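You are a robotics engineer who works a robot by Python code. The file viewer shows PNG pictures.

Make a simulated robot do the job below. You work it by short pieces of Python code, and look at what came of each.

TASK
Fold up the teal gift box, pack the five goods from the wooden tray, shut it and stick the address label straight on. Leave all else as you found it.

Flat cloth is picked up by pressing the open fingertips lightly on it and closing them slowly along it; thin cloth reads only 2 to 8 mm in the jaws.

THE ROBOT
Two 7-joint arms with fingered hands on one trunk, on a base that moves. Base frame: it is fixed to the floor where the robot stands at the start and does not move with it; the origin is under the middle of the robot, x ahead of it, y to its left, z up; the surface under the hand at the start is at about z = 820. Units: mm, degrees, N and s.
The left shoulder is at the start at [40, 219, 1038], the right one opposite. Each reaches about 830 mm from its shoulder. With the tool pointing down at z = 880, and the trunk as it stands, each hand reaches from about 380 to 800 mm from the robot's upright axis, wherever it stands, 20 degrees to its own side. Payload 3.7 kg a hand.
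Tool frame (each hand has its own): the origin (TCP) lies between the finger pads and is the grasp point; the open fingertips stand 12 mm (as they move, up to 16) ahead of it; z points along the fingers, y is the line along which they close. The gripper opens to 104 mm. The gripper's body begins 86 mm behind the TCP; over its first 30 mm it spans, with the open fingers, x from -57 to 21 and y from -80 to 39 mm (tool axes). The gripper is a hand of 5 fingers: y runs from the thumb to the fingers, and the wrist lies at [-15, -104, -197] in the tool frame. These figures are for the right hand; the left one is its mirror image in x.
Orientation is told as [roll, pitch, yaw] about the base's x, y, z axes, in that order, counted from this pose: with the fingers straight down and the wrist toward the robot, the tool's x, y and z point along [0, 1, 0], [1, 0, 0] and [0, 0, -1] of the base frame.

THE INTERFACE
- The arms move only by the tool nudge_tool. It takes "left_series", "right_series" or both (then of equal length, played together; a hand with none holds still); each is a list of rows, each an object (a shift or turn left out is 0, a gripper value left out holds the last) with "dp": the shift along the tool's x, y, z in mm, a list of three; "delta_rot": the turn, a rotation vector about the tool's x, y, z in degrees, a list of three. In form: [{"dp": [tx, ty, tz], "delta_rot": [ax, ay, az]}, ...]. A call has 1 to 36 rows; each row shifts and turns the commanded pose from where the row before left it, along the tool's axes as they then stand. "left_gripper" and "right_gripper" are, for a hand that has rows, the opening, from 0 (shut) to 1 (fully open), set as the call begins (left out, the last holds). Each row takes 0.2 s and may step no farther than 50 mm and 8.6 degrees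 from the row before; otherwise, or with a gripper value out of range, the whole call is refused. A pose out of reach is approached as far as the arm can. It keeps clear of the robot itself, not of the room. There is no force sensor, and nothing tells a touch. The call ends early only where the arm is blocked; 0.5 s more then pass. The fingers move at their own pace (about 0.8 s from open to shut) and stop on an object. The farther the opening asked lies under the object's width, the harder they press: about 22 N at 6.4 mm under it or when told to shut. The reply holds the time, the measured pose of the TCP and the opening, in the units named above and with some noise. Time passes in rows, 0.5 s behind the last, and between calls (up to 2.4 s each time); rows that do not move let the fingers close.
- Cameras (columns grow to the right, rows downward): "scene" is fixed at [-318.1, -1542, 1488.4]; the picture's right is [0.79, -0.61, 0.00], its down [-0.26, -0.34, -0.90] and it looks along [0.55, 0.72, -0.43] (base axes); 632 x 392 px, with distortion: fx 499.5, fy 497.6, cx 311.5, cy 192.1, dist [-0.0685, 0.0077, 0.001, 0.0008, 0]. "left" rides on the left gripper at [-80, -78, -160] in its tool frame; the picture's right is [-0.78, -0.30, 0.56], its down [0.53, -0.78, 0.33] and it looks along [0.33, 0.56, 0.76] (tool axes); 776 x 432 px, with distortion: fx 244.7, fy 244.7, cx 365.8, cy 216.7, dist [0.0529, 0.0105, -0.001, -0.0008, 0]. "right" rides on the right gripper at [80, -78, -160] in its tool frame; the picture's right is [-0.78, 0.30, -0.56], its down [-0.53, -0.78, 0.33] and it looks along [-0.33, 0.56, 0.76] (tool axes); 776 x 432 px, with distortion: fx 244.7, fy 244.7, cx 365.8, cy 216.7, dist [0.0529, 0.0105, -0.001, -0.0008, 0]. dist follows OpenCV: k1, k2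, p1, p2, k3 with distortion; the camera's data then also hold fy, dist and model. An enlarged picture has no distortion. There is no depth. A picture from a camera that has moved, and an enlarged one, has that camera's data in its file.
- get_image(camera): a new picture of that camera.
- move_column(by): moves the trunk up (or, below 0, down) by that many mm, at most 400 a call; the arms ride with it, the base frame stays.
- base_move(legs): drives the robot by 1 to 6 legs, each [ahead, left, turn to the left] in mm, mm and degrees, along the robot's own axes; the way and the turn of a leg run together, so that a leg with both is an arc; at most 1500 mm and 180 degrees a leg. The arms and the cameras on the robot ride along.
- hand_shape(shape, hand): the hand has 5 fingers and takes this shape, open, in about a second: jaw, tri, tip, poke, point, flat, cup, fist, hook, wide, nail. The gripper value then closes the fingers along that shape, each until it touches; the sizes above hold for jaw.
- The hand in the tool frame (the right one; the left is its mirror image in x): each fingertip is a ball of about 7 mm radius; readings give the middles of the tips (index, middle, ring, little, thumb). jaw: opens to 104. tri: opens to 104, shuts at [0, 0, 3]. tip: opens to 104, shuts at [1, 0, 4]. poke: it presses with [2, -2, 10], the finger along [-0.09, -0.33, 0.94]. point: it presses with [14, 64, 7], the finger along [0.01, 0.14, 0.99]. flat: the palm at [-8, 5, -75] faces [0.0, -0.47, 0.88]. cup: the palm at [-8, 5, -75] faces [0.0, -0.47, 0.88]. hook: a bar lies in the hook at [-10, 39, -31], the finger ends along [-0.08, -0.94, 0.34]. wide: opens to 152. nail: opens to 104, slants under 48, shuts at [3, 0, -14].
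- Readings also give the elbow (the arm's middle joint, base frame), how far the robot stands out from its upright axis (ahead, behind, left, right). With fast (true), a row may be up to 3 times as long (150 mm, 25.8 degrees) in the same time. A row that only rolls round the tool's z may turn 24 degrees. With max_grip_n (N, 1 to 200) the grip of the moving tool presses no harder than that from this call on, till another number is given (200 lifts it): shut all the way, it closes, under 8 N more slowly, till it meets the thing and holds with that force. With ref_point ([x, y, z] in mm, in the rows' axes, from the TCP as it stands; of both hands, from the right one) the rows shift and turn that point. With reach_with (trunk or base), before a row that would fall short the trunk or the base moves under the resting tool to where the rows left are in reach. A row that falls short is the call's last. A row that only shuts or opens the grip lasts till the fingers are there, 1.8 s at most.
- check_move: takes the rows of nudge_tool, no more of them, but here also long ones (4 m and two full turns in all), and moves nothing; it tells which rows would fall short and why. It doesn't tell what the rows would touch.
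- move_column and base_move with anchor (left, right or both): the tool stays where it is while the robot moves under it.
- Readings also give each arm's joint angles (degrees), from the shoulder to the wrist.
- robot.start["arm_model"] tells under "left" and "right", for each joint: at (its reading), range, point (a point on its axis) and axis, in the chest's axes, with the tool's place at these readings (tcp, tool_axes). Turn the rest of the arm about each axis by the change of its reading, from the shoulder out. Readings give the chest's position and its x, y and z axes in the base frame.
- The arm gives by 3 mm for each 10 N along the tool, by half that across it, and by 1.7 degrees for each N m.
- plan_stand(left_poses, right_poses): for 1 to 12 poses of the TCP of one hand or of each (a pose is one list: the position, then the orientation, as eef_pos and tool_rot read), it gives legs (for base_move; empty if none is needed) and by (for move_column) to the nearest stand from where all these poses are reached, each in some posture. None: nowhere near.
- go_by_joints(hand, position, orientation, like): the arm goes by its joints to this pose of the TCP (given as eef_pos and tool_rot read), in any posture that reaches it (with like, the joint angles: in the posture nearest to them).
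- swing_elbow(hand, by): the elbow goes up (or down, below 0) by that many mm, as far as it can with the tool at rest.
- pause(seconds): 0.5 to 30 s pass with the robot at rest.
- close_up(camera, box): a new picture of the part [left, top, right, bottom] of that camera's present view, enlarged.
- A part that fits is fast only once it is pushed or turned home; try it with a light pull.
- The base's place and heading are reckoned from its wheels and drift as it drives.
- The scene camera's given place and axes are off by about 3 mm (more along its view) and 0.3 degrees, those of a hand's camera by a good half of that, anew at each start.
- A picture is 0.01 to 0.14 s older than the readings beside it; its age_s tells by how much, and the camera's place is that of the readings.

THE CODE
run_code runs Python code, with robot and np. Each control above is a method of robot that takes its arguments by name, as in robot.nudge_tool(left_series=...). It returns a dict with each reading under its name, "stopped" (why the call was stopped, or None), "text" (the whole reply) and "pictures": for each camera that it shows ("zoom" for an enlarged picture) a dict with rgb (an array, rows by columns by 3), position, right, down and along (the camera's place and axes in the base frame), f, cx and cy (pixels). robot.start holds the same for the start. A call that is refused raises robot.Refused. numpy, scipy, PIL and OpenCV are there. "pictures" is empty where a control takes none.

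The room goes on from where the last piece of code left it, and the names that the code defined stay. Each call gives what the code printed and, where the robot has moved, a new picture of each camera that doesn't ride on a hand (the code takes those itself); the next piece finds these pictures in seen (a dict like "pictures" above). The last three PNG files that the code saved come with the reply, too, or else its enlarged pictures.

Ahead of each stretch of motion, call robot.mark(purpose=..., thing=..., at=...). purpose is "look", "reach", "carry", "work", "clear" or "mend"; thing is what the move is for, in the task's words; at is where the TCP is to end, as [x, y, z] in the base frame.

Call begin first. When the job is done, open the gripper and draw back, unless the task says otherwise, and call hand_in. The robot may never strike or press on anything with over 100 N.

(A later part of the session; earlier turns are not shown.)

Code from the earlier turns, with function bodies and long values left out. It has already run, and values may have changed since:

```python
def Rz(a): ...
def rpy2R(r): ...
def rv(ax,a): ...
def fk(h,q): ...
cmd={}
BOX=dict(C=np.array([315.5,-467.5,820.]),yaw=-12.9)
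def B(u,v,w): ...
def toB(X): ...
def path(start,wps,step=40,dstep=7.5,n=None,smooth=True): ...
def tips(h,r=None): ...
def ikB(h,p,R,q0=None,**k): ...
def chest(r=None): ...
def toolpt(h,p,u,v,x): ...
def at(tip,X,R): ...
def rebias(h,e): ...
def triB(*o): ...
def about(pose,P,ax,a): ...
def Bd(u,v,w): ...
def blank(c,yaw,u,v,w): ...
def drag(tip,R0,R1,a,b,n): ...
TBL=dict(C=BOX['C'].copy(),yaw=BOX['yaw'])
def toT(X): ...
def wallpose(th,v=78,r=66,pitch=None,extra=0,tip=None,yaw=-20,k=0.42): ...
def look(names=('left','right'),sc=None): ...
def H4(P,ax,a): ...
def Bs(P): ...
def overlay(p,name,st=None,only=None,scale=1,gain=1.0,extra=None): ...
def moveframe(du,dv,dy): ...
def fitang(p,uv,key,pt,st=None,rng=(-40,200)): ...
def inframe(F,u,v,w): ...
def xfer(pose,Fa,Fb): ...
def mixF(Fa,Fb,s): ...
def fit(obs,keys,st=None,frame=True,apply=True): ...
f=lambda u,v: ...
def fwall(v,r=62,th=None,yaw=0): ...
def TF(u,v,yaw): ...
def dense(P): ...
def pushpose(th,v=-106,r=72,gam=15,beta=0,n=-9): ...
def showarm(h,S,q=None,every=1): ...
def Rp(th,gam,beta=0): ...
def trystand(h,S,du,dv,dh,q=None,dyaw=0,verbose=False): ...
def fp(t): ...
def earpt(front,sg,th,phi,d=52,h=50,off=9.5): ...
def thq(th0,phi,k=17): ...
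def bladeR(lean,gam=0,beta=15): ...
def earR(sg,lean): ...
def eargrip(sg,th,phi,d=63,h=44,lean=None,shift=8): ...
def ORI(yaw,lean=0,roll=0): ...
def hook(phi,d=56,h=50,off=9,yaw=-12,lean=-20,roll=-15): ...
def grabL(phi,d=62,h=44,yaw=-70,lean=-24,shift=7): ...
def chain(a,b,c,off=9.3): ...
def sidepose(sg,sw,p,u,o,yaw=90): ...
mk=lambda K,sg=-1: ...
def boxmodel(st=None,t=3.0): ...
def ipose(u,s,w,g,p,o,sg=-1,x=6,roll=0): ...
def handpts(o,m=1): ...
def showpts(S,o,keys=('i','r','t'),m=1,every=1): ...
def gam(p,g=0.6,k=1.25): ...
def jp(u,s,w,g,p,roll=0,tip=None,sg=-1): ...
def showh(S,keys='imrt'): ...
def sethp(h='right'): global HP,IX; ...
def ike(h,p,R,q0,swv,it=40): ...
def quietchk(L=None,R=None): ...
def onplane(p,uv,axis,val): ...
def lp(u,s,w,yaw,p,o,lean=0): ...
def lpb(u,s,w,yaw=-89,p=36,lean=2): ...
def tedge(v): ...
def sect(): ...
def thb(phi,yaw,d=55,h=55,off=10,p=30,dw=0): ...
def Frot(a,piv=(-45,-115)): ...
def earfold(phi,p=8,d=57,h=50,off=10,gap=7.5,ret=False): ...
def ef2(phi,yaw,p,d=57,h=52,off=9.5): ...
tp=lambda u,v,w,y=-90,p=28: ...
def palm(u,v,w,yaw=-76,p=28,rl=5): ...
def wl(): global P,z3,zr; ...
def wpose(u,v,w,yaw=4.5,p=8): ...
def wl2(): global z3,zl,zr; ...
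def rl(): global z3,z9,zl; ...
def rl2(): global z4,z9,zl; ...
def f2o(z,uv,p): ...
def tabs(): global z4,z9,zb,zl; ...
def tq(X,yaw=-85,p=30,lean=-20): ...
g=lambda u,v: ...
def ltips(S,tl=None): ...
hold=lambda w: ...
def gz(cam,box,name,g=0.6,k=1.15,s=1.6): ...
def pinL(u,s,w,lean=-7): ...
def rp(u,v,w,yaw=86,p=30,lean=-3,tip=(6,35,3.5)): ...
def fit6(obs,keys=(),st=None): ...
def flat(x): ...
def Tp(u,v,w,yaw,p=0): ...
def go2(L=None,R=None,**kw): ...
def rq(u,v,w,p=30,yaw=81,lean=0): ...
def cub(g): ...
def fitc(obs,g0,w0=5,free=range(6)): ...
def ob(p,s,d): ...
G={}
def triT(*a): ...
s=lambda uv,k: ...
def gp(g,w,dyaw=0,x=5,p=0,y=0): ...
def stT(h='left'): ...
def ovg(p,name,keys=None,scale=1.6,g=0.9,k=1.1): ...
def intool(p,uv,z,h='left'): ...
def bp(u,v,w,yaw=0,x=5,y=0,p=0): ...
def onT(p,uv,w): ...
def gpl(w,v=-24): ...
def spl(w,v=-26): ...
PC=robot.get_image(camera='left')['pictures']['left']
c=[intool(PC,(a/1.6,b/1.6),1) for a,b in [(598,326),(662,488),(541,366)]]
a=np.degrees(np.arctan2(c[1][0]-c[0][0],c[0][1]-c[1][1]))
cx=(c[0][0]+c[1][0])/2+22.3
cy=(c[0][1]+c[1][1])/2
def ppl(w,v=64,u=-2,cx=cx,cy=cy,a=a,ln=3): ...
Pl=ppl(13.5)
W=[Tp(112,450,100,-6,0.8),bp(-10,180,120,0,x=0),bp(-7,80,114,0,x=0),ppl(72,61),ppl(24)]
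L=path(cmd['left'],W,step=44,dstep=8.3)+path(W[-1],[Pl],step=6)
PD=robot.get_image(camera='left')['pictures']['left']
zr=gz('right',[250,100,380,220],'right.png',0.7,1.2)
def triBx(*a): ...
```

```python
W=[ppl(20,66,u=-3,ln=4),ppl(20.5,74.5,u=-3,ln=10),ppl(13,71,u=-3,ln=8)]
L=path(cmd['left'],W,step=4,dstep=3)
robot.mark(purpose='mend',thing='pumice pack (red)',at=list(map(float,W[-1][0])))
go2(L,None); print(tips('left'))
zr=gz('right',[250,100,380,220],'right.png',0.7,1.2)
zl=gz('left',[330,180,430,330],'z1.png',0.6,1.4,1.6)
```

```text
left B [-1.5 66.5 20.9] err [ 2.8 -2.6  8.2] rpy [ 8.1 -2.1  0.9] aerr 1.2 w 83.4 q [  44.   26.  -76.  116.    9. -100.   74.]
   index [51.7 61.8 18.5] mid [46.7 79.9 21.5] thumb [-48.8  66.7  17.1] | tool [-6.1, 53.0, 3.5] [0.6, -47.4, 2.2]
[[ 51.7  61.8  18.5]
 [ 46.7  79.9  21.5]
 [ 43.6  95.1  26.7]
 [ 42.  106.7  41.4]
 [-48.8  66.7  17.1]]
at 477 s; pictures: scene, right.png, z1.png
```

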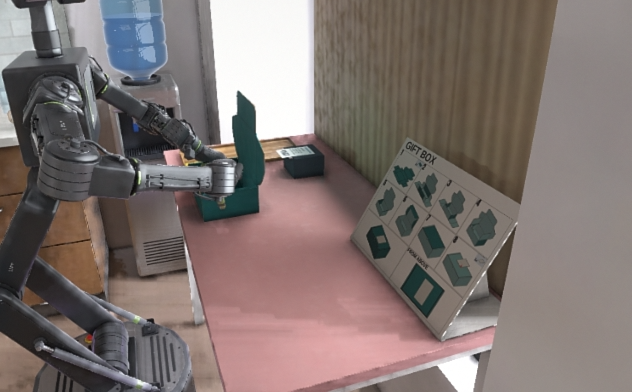

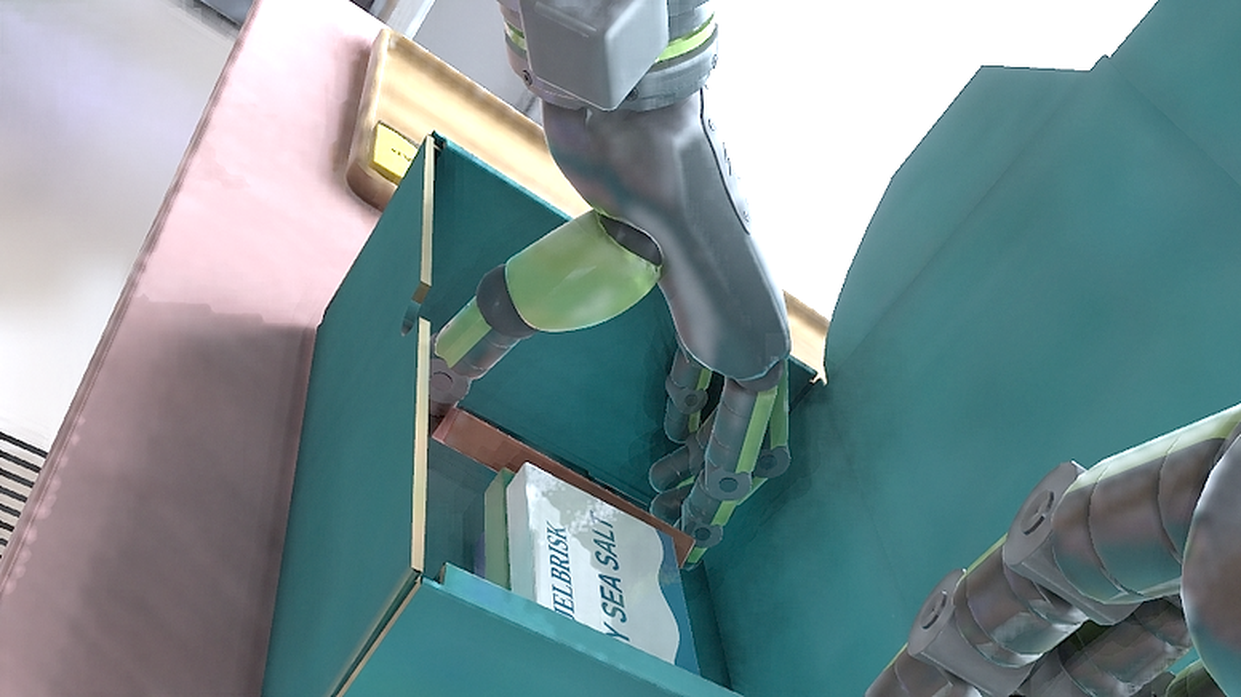

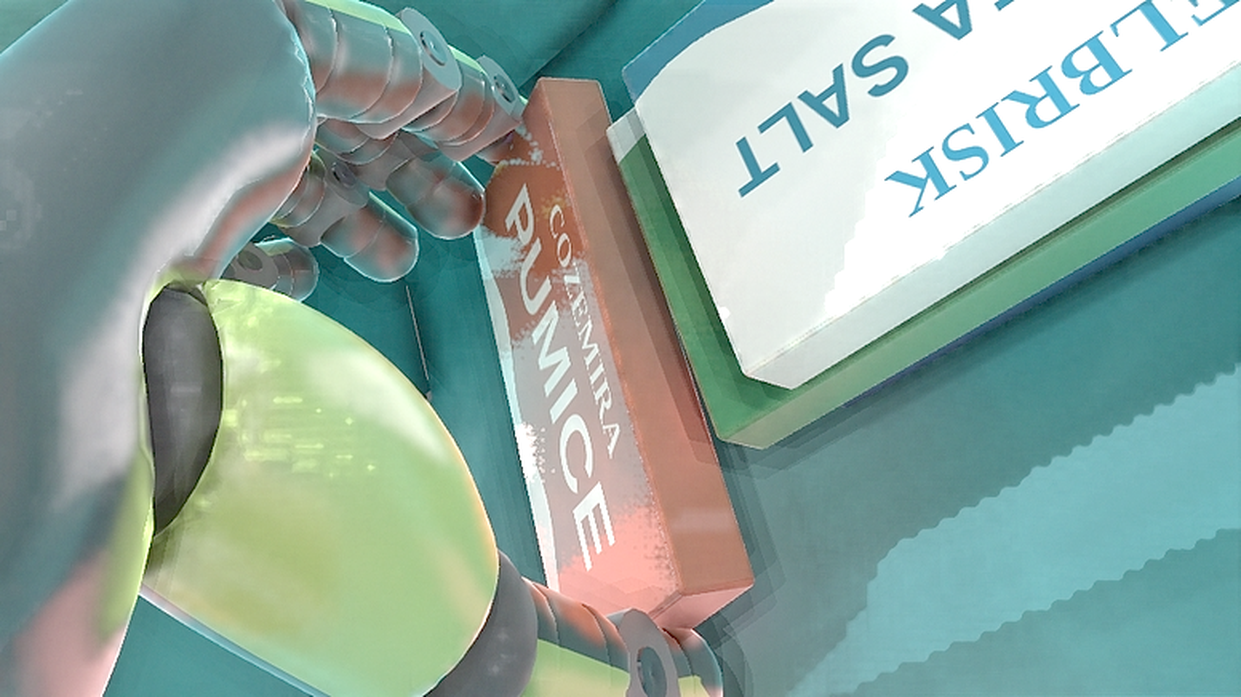

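```python
W=[ppl(13,75,u=-3,ln=11),ppl(9,74,u=-3,ln=11)]
L=path(cmd['left'],W,step=3,dstep=2)
go2(L,None); print(tips('left'))
zl=gz('left',[330,180,430,330],'z1.png',0.6,1.4,1.3)
Pr=ppl(12,73,u=-3,ln=11)
robot.mark(purpose='clear',thing='pumice pack (red)',at=list(map(float,B(-8,60,115))))
go2([Pr,Pr,ppl(30,68,u=-5,ln=9),ppl(70,61,u=-7,ln=5),bp(-10,66,112,0,x=0)],None,lg=0.67,max_grip_n=200)
PD=robot.get_image(camera='left')['pictures']['left']; overlay(PD,'left.png',scale=1.6,gain=1.7,only=['SL','F','Bk','SR'])
```

```text
left B [-2.1 67.5 18.7] err [ 2.2 -4.7 10.1] rpy [10.6 -2.6  0.9] aerr 1.6 w 83.3 q [  44.   24.  -77.  115.    8. -102.   74.]
   index [51.1 63.  16.5] mid [46.1 80.9 20.3] thumb [-50.   68.3  13.7] | tool [-6.1, 53.0, 3.5] [1.0, -48.1, 3.1]
[[ 51.1  63.   16.5]
 [ 46.1  80.9  20.3]
 [ 42.9  95.9  26.2]
 [ 41.2 106.8  41.3]
 [-50.   68.3  13.7]]
left B [-10.3  65.6 114. ] err [-0.3 -0.4  2. ] rpy [-0.1  0.1 -0.1] aerr 0.2 w 102.9 q [  49.   28.  -64.  128.   23. -106.   73.]
   index [ 47.7  59.1 110.9] mid [ 47.4  76.1 109.4] thumb [-69.5  66.1 112.5] | tool [-6.4, 58.0, 3.0] [0.4, -59.2, 1.6]
at 479 s; pictures: scene, z1.png, left.png
```

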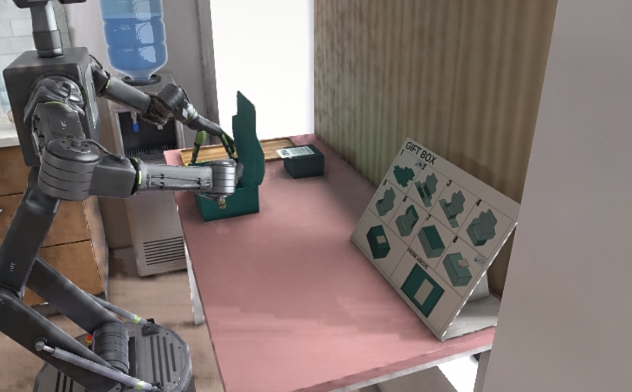

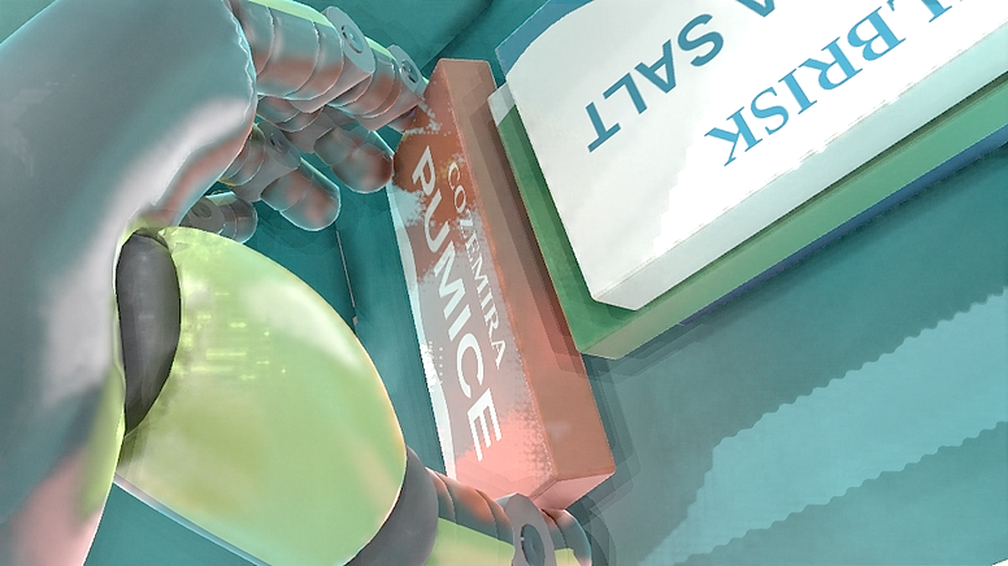

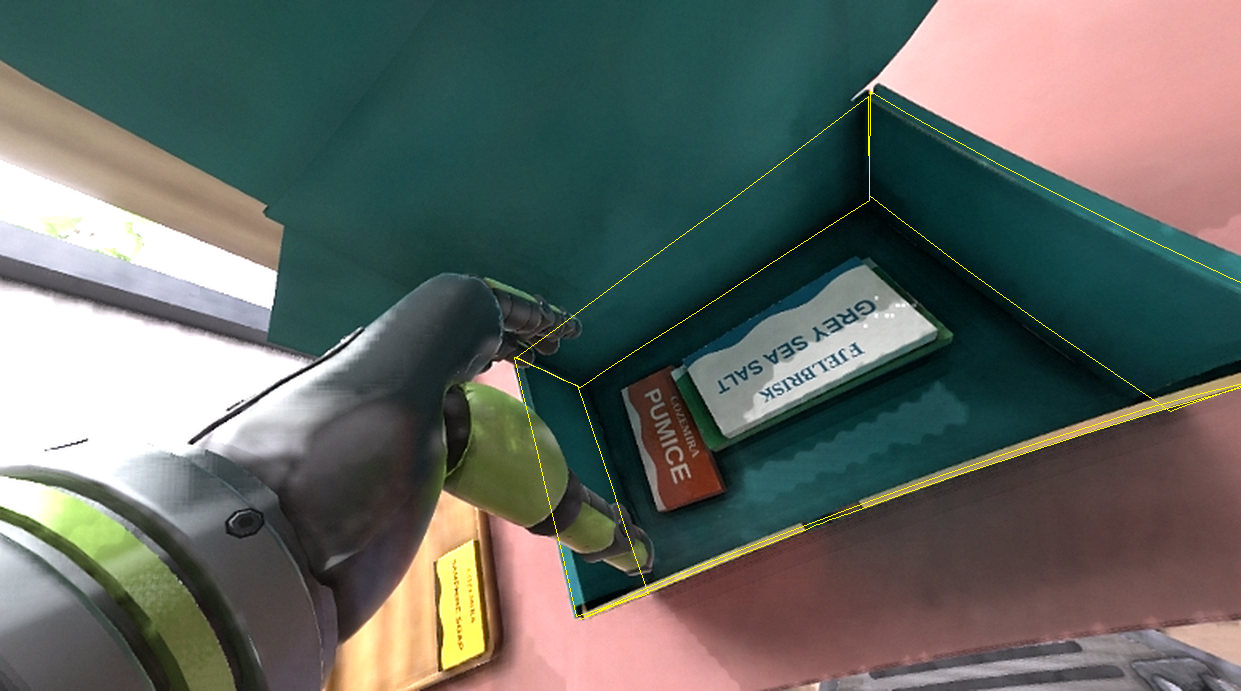

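```python
print([onplane(PD,(a/1.6,b/1.6),2,14.3).round(1) for a,b in [(622,388),(659,511),(722,487),(668,366)]])
G['yellow']=np.array([47.5,456.3,0.3,75.2,49.2,12.2,5.5])
Hy=gp(G['yellow'],46,x=2,p=-3)
W=[bp(-22,180,118,0,x=0),Tp(52,440,90,0,-2),Hy]
L=path(cmd['left'],W,step=42); print(len(L),quietchk(L,None))
robot.mark(purpose='reach',thing='soap pack (yellow)',at=list(map(float,gp(G['yellow'],20,x=2)[0])))
go2(L,None,lg=0.61,quiet=True); stT()
PC=robot.get_image(camera='left')['pictures']['left']; ovg(PC,'left.png',keys=['yellow']); ZF=gz('left',[340,190,480,380],'z1.png',0.9,1.1,1.8)
```

```text
[array([48.1, 81.5, 14.3]), array([-42.5,  90.9,  14.3]), array([-45.3,  46.4,  14.3]), array([43.5, 41.3, 14.3])]
6 every row is in reach
left T [ 46.1 454.1  48.2] err [-1.5 -0.2  2.2] rpy [0.  3.  0.4] w 92.4
[[98.8, 448.5, 41.4], [98.5, 465.7, 41.7], [99.9, 482.1, 46.0], [100.0, 496.7, 62.6], [-7.9, 453.5, 48.3]]
at 481 s; pictures: scene, left.png, z1.png
```

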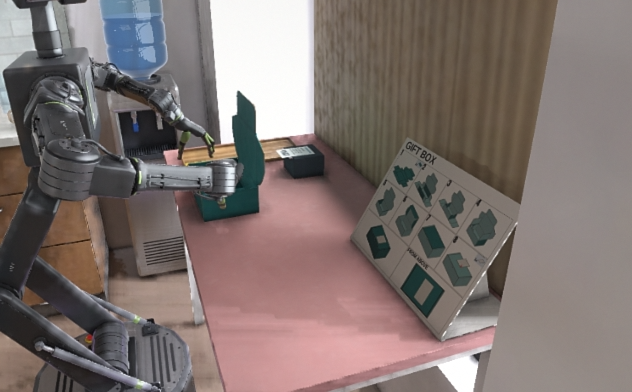

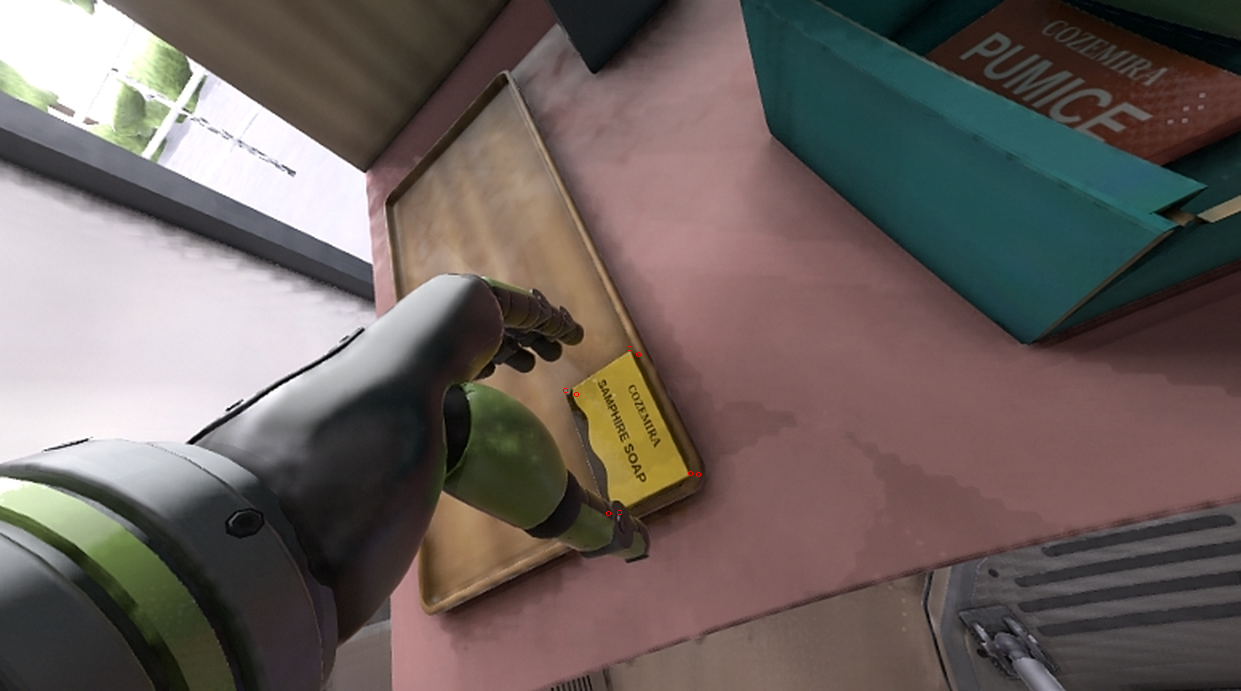

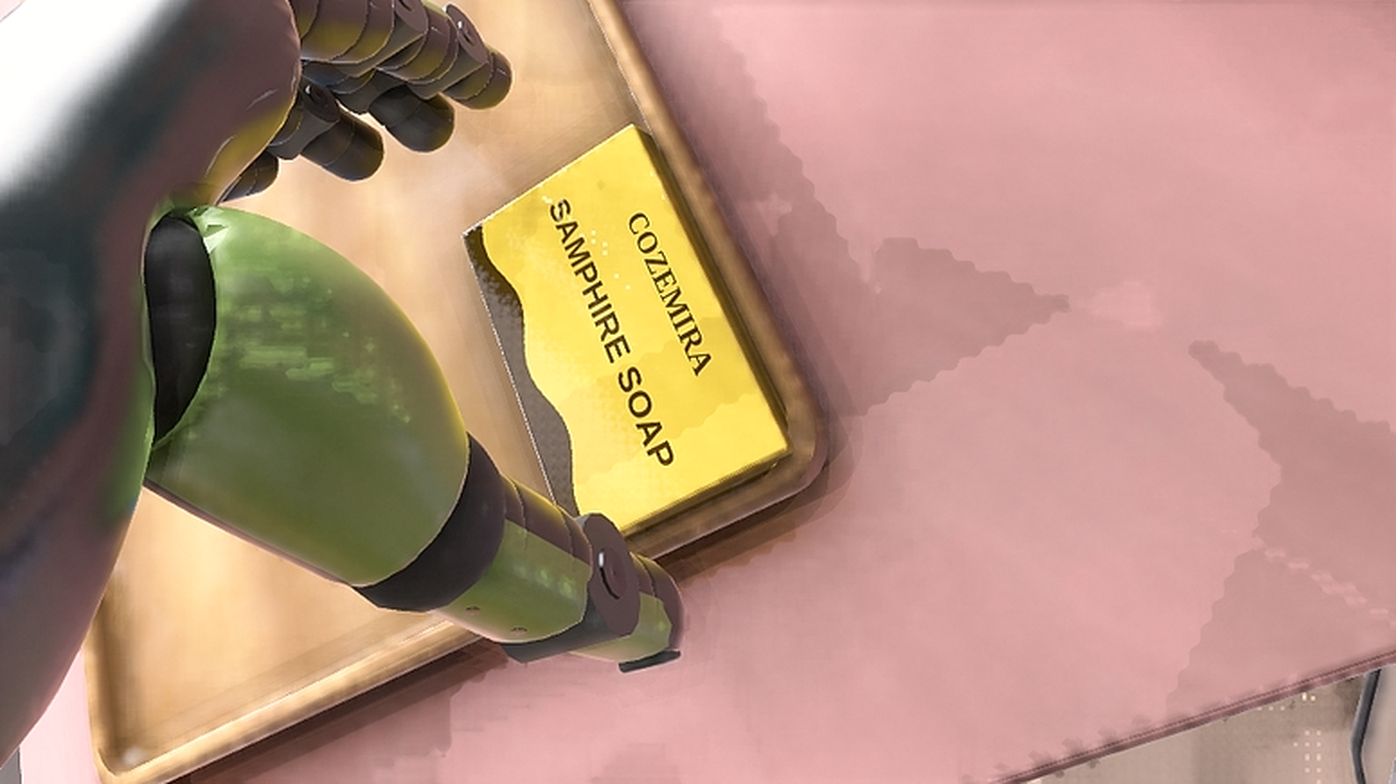

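```python
Pk=gp(G['yellow'],18.0,x=1.5,p=-2.5)
go2(path(cmd['left'],[Pk],step=12),None,quiet=True); stT()
go2([Pk],None,lg=0.40,max_grip_n=9,quiet=True); stT()
robot.mark(purpose='carry',thing='soap pack (yellow)',at=list(map(float,B(3,-28,52))))
Up=(Pk[0]+Rz(TBL['yaw'])@[1,1,14],Pk[1])
go2(path(Pk,[Up],step=8),None,quiet=True); stT()
PC=robot.get_image(camera='left')['pictures']['left']; ZF=gz('left',[340,190,480,380],'z1.png',0.9,1.1,1.8); gz('right',[255,95,305,140],'right.png',0.8,1.1)
```

```text
left T [ 47.5 455.9  20.3] err [-0.   1.1  2.3] rpy [-0.1  2.6  0.3] w 92.4
[[100.3, 450.2, 13.9], [100.0, 467.4, 14.2], [101.4, 483.8, 18.4], [101.4, 498.4, 35.0], [-6.5, 455.4, 20.0]]
left T [ 47.3 453.5  21.5] err [-0.2 -1.3  3.5] rpy [-0.1  2.6  0.3] w 73.2
[[89.5, 447.8, 14.8], [92.0, 465.1, 15.6], [88.2, 482.1, 19.9], [84.8, 496.0, 31.4], [2.5, 453.5, 19.5]]
left T [ 49.2 454.   33.2] err [ 0.7 -1.8  1.2] rpy [-0.1  2.6  0.3] w 63.7
[[87.1, 448.3, 27.6], [88.0, 465.8, 27.5], [87.9, 481.1, 31.7], [84.6, 497.7, 44.9], [11.4, 454.1, 31.1]]
at 484 s; pictures: scene, z1.png, right.png
```

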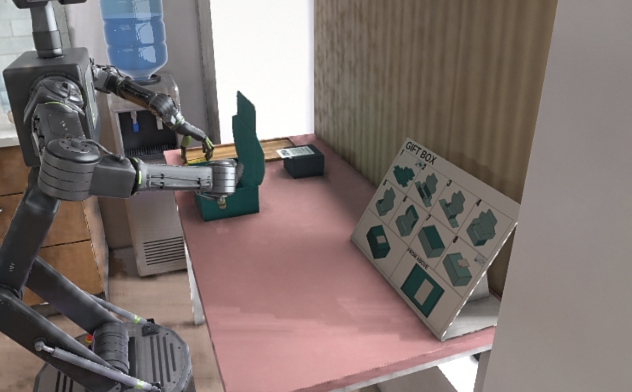

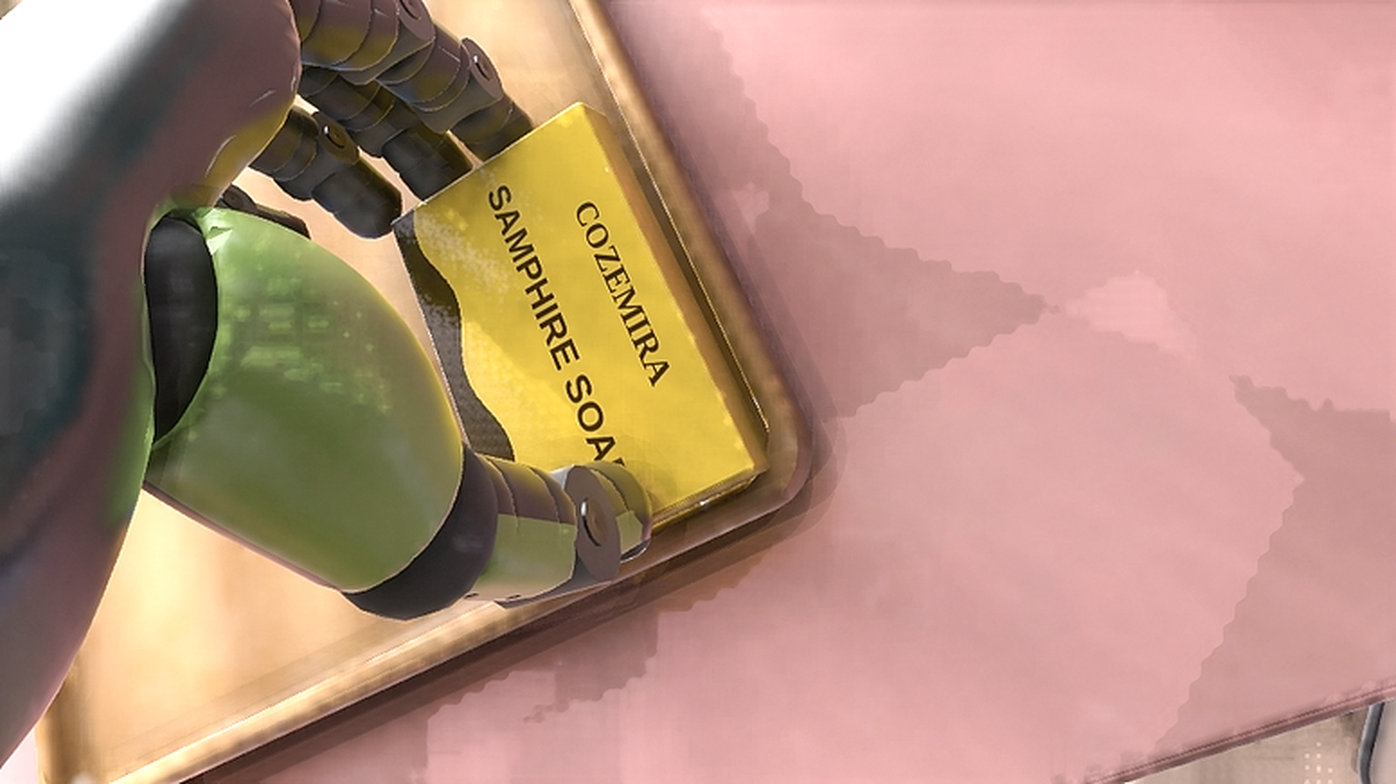

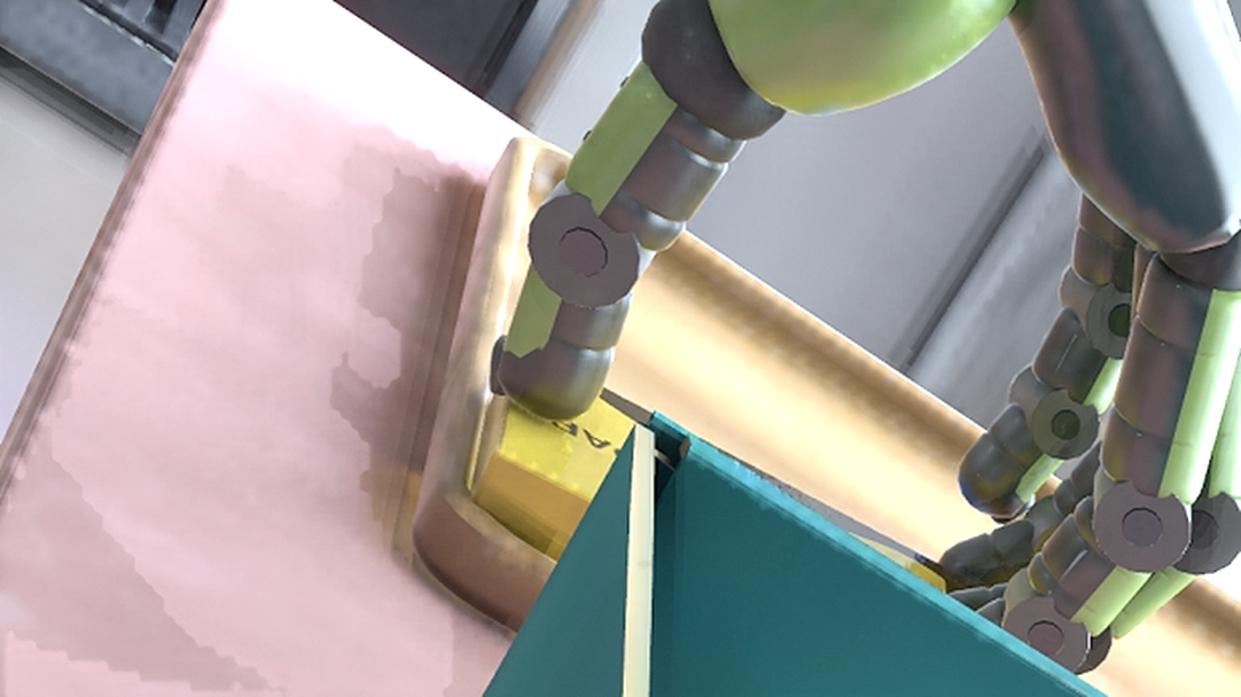

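```python
robot.mark(purpose='mend',thing='soap pack (yellow)',at=list(map(float,inframe(TBL,75,462,23))))
D0=Tp(50,455.5,22.3,0.3,-2.5); D1=Tp(77,461,22.3,0.3,-2.5)
go2(path(cmd['left'],[D0],step=6)+path(D0,[D1],step=8),None,quiet=True); stT()
PC=robot.get_image(camera='left')['pictures']['left']; ZF=gz('left',[340,190,480,380],'z1.png',0.9,1.1,1.8); gz('right',[255,95,305,140],'right.png',0.8,1.1)
```

```text
left T [ 76.7 460.3  25.4] err [-0.3 -0.7  3.1] rpy [-0.1  3.   0.2] w 61.5
[[111.8, 454.9, 19.5], [113.3, 471.0, 19.5], [114.0, 487.6, 23.6], [111.1, 503.1, 36.3], [35.9, 461.4, 24.0]]
at 486 s; pictures: scene, z1.png, right.png
```

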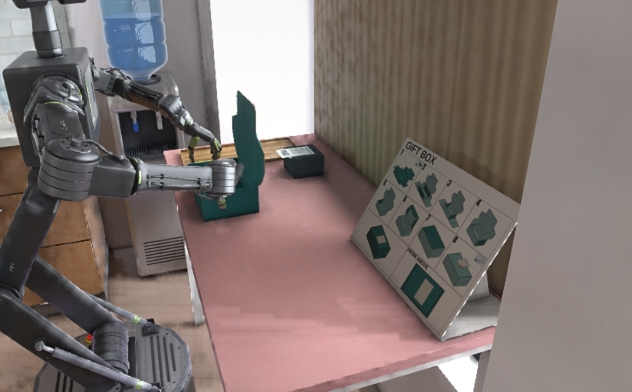

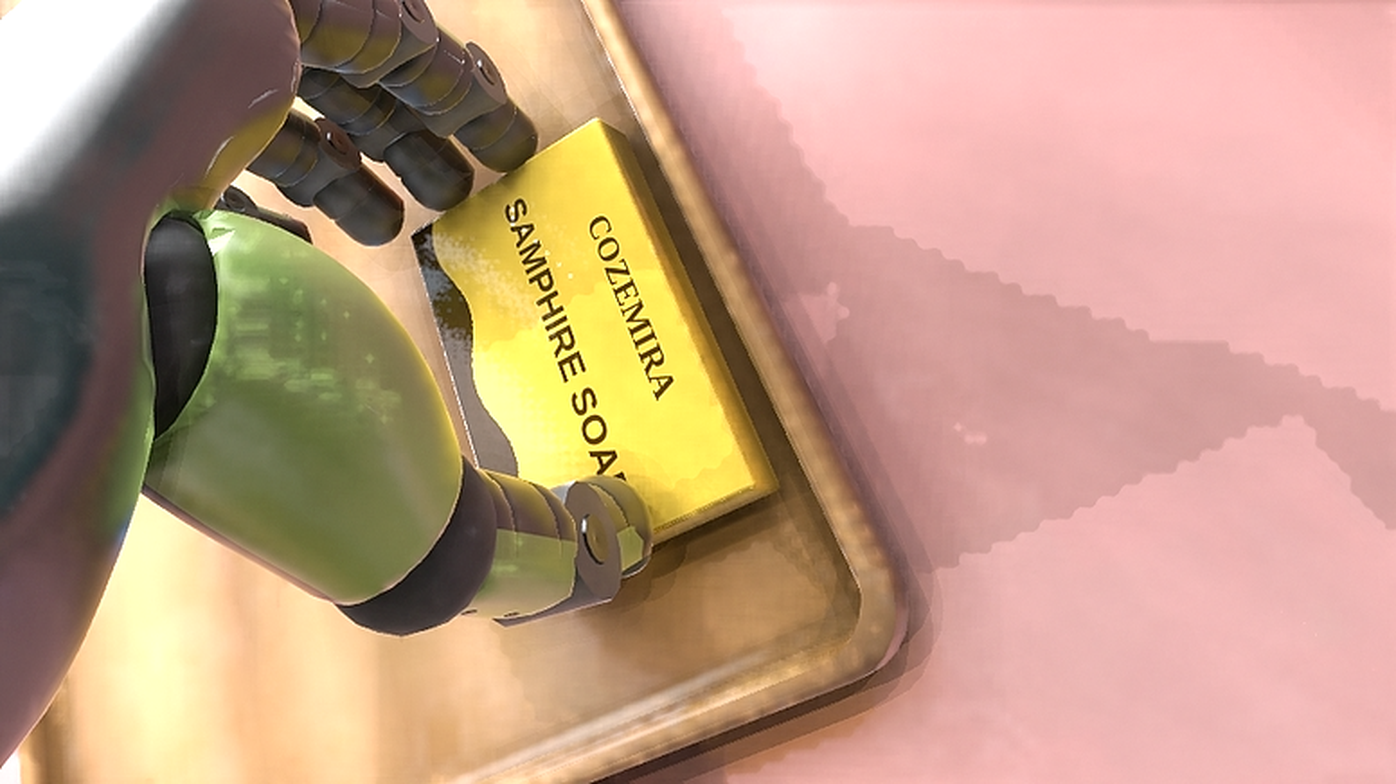

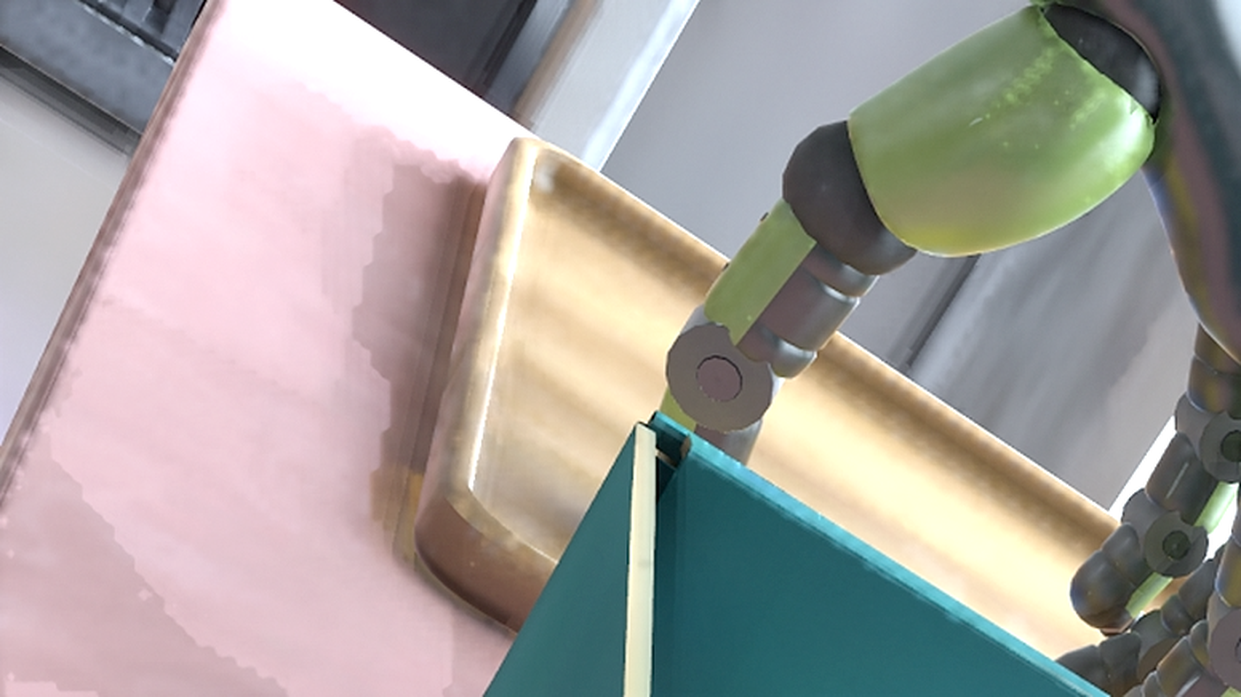

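```python
G['yellow']=fitc(ob(ZF,1.8,{0:(412,235),1:(596,118),2:(757,487)}),G['yellow'],w0=5.5,free=[0,1,2])
Pk=gp(G['yellow'],16.3,x=2,p=0.8); Hh=gp(G['yellow'],28.5,x=2,p=-1)
go2([(cmd['left'][0]+[0,0,6],cmd['left'][1])],None,quiet=True)
go2([Hh,Hh]+path(Hh,[Pk],step=7),None,lg=0.585,quiet=True); stT()
go2([Pk],None,lg=0.40,max_grip_n=10,quiet=True); stT()
robot.mark(purpose='carry',thing='soap pack (yellow)',at=list(map(float,B(3,-28,52))))
Up=(Pk[0]+Rz(TBL['yaw'])@[0,-3,28],Pk[1])
go2(path(Pk,[Up],step=15),None,quiet=True); stT()
PC=robot.get_image(camera='left')['pictures']['left']; ZF=gz('left',[340,190,480,380],'z1.png',0.9,1.1,1.8)
```

```text
[ 69.  461.8  -0.7  75.2  49.2  12.2   5.5] rms 0.4
left T [ 69.  459.   18.4] err [ 0.  -0.8  2.1] rpy [-0.  -0.9 -0.6] w 89.7
[[120.8, 451.6, 14.9], [120.1, 469.2, 14.8], [122.6, 485.5, 18.9], [121.1, 501.2, 34.9], [16.8, 459.5, 15.3]]
left T [ 69.3 459.1  18.7] err [ 0.3 -0.7  2.4] rpy [-0.1 -0.9 -0.5] w 75.2
[[112.4, 452.6, 14.8], [112.0, 469.0, 15.2], [111.2, 487.6, 20.1], [110.9, 500.9, 30.5], [27.8, 459.2, 13.6]]
left T [ 69.5 455.5  45.7] err [ 0.5 -1.3  1.4] rpy [-0.1 -0.9 -0.5] w 75.3
[[113.1, 449.7, 41.7], [112.1, 465.4, 42.2], [111.1, 482.0, 46.8], [111.1, 497.3, 57.5], [25.9, 454.7, 41.1]]
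at 490 s; pictures: scene, z1.png
```

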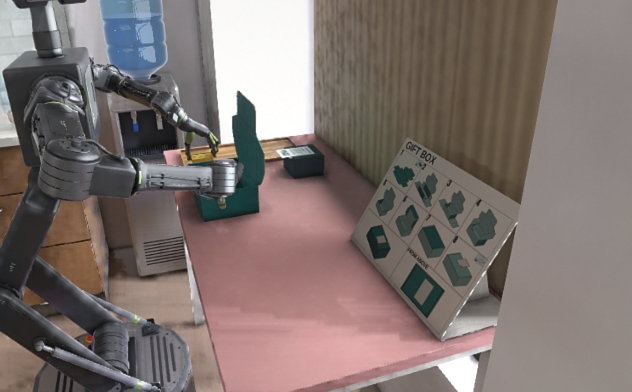

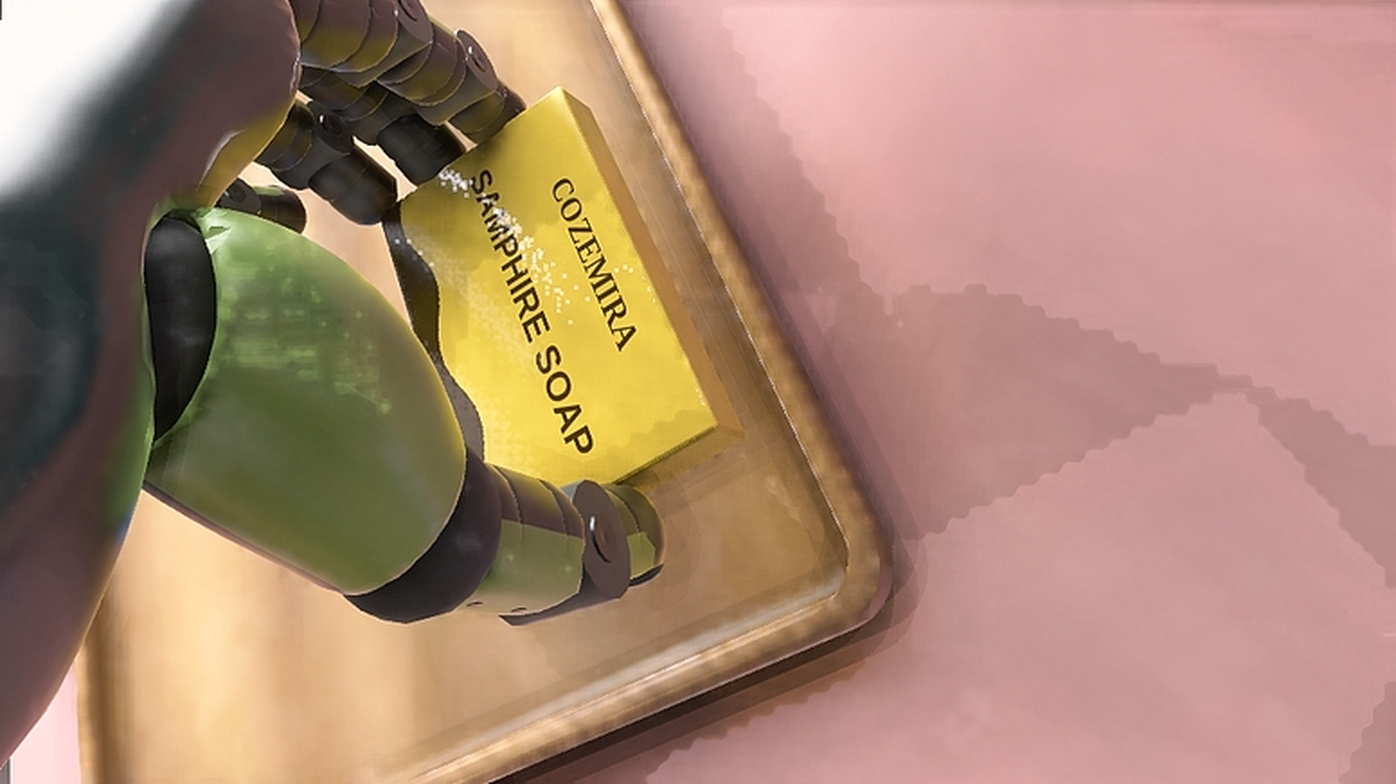

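```python
c=[intool(ZF,(a/1.8,b/1.8),1) for a,b in [(560,87),(716,427),(384,214)]]; print(np.round(c,1))
a=np.degrees(np.arctan2(c[1][0]-c[0][0],c[0][1]-c[1][1])); cx=(c[0][0]+c[1][0])/2+24.6; cy=(c[0][1]+c[1][1])/2; print(a,cx,cy)
def ypl(w,v=-27,u=2): return bp(u,v,w,-90+a,x=cx,y=cy,p=0.8)
Pl=ypl(48.3)
W=[Tp(66,425,100,-20,0.8),bp(-14,150,122,-58,x=0),bp(-6,20,112,-88,x=0),ypl(75,-24),ypl(57)]
L=path(cmd['left'],W,step=44,dstep=8.3)+path(W[-1],[Pl],step=5); print(len(L),quietchk(L,None))
robot.mark(purpose='carry',thing='soap pack (yellow)',at=list(map(float,Pl[0])))
go2(L,None)
PD=robot.get_image(camera='left')['pictures']['left']; overlay(PD,'left.png',scale=1.6,gain=1.7,only=['SL','F','Bk','SR']); gz('right',[250,120,380,240],'right.png',0.7,1.2)
```

```text
[[-19.3  38.2   1. ]
 [-21.5 -35.4   1. ]
 [ 29.5  36.8   1. ]]
-1.6760507803198001 4.189459259804337 1.3819971583549737
15 every row is in reach
left B [ -1.9 -27.4  53.2] err [ 0.3 -1.9  4.9] rpy [  0.4  -0.9 -91.6] aerr 0.4 w 75.4 q [ 53.  25. -67.  96.  76. -64. -31.]
   index [ -8.5 -70.9  49.1] mid [  7.3 -70.2  49.7] thumb [-0.6 15.5 48.9] | tool [-5.4, 43.6, 4.7] [0.1, -43.0, 3.6]
at 494 s; pictures: scene, left.png, right.png
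```

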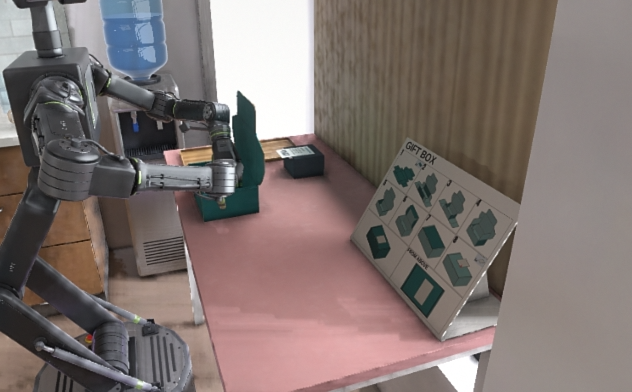

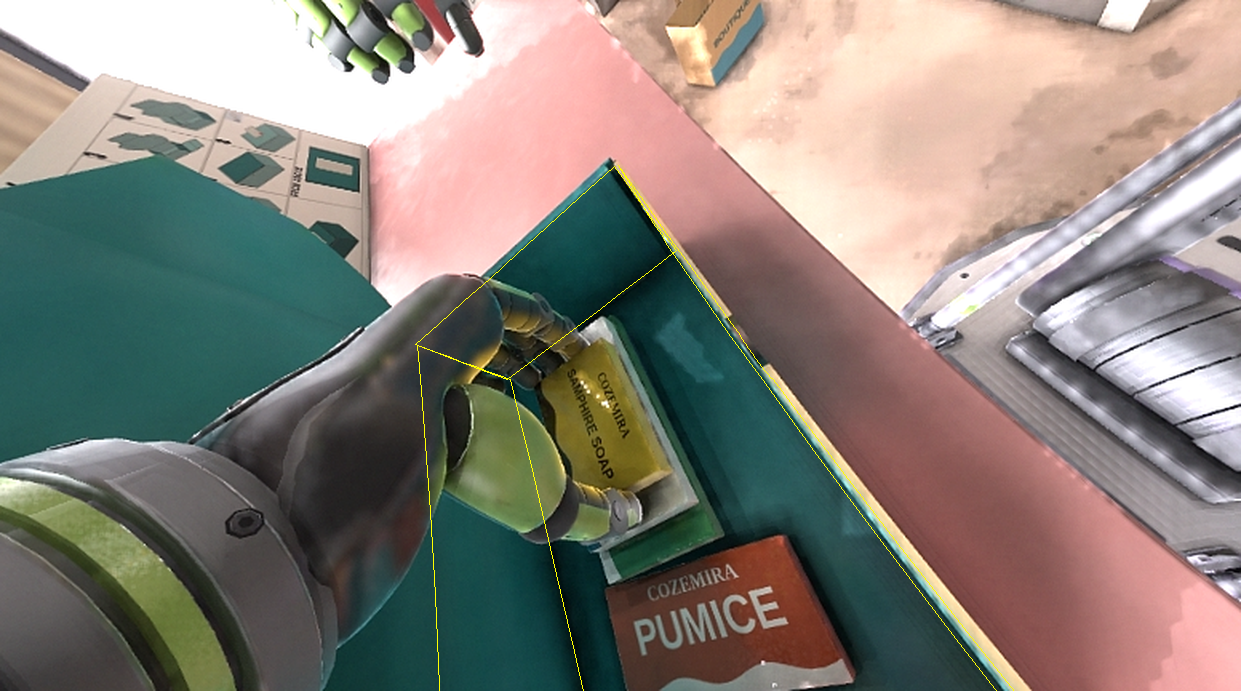

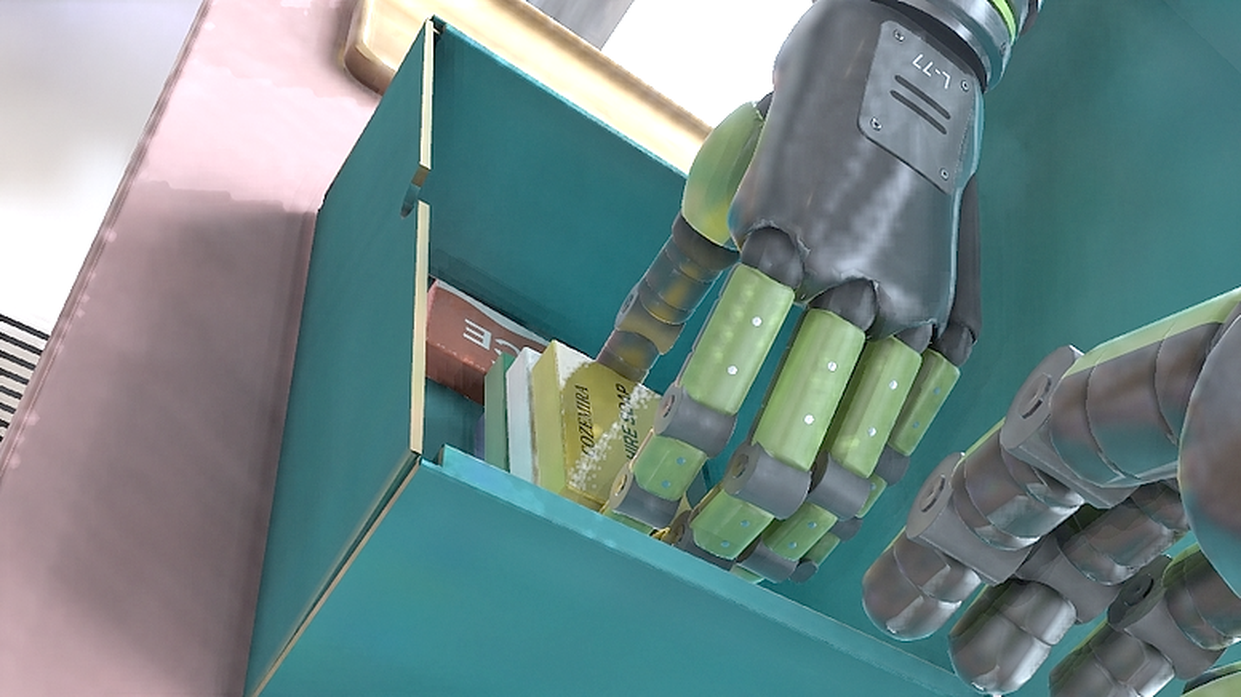

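```python
Pr=(Pl[0]+[0,0,-0.8],Pl[1]); U=bp(-22,0,135,-75,x=0,p=4)
robot.mark(purpose='clear',thing='soap pack (yellow)',at=list(map(float,U[0])))
go2([Pr,Pr]+path(Pr,[(Pr[0]+[0,0,38],Pr[1]),U],step=40),None,lg=0.59,max_grip_n=200)
PD=robot.get_image(camera='left')['pictures']['left']; overlay(PD,'left.png',scale=1.6,gain=1.7,only=['SL','F','Bk','SR','Lid','DL','DR','T'])
PR=robot.get_image(camera='right')['pictures']['right']; overlay(PR,'right.png',scale=1.6,gain=1.3,only=['SL','F','Bk','SR','Lid','DL','DR','T'])
```

```text
left B [-21.4   0.5 136.8] err [0.6 0.5 1.8] rpy [  0.1  -4.1 -74.7] aerr 0.3 w 89.2 q [ 56.  34. -62. 116.  68. -67.  -2.]
   index [-13.2 -51.  137.3] mid [  2.7 -47.4 136.8] thumb [-35.5  51.3 130.7] | tool [-5.7, 51.7, 3.2] [-0.2, -53.0, 2.3]
at 496 s; pictures: scene, left.png, right.png
```

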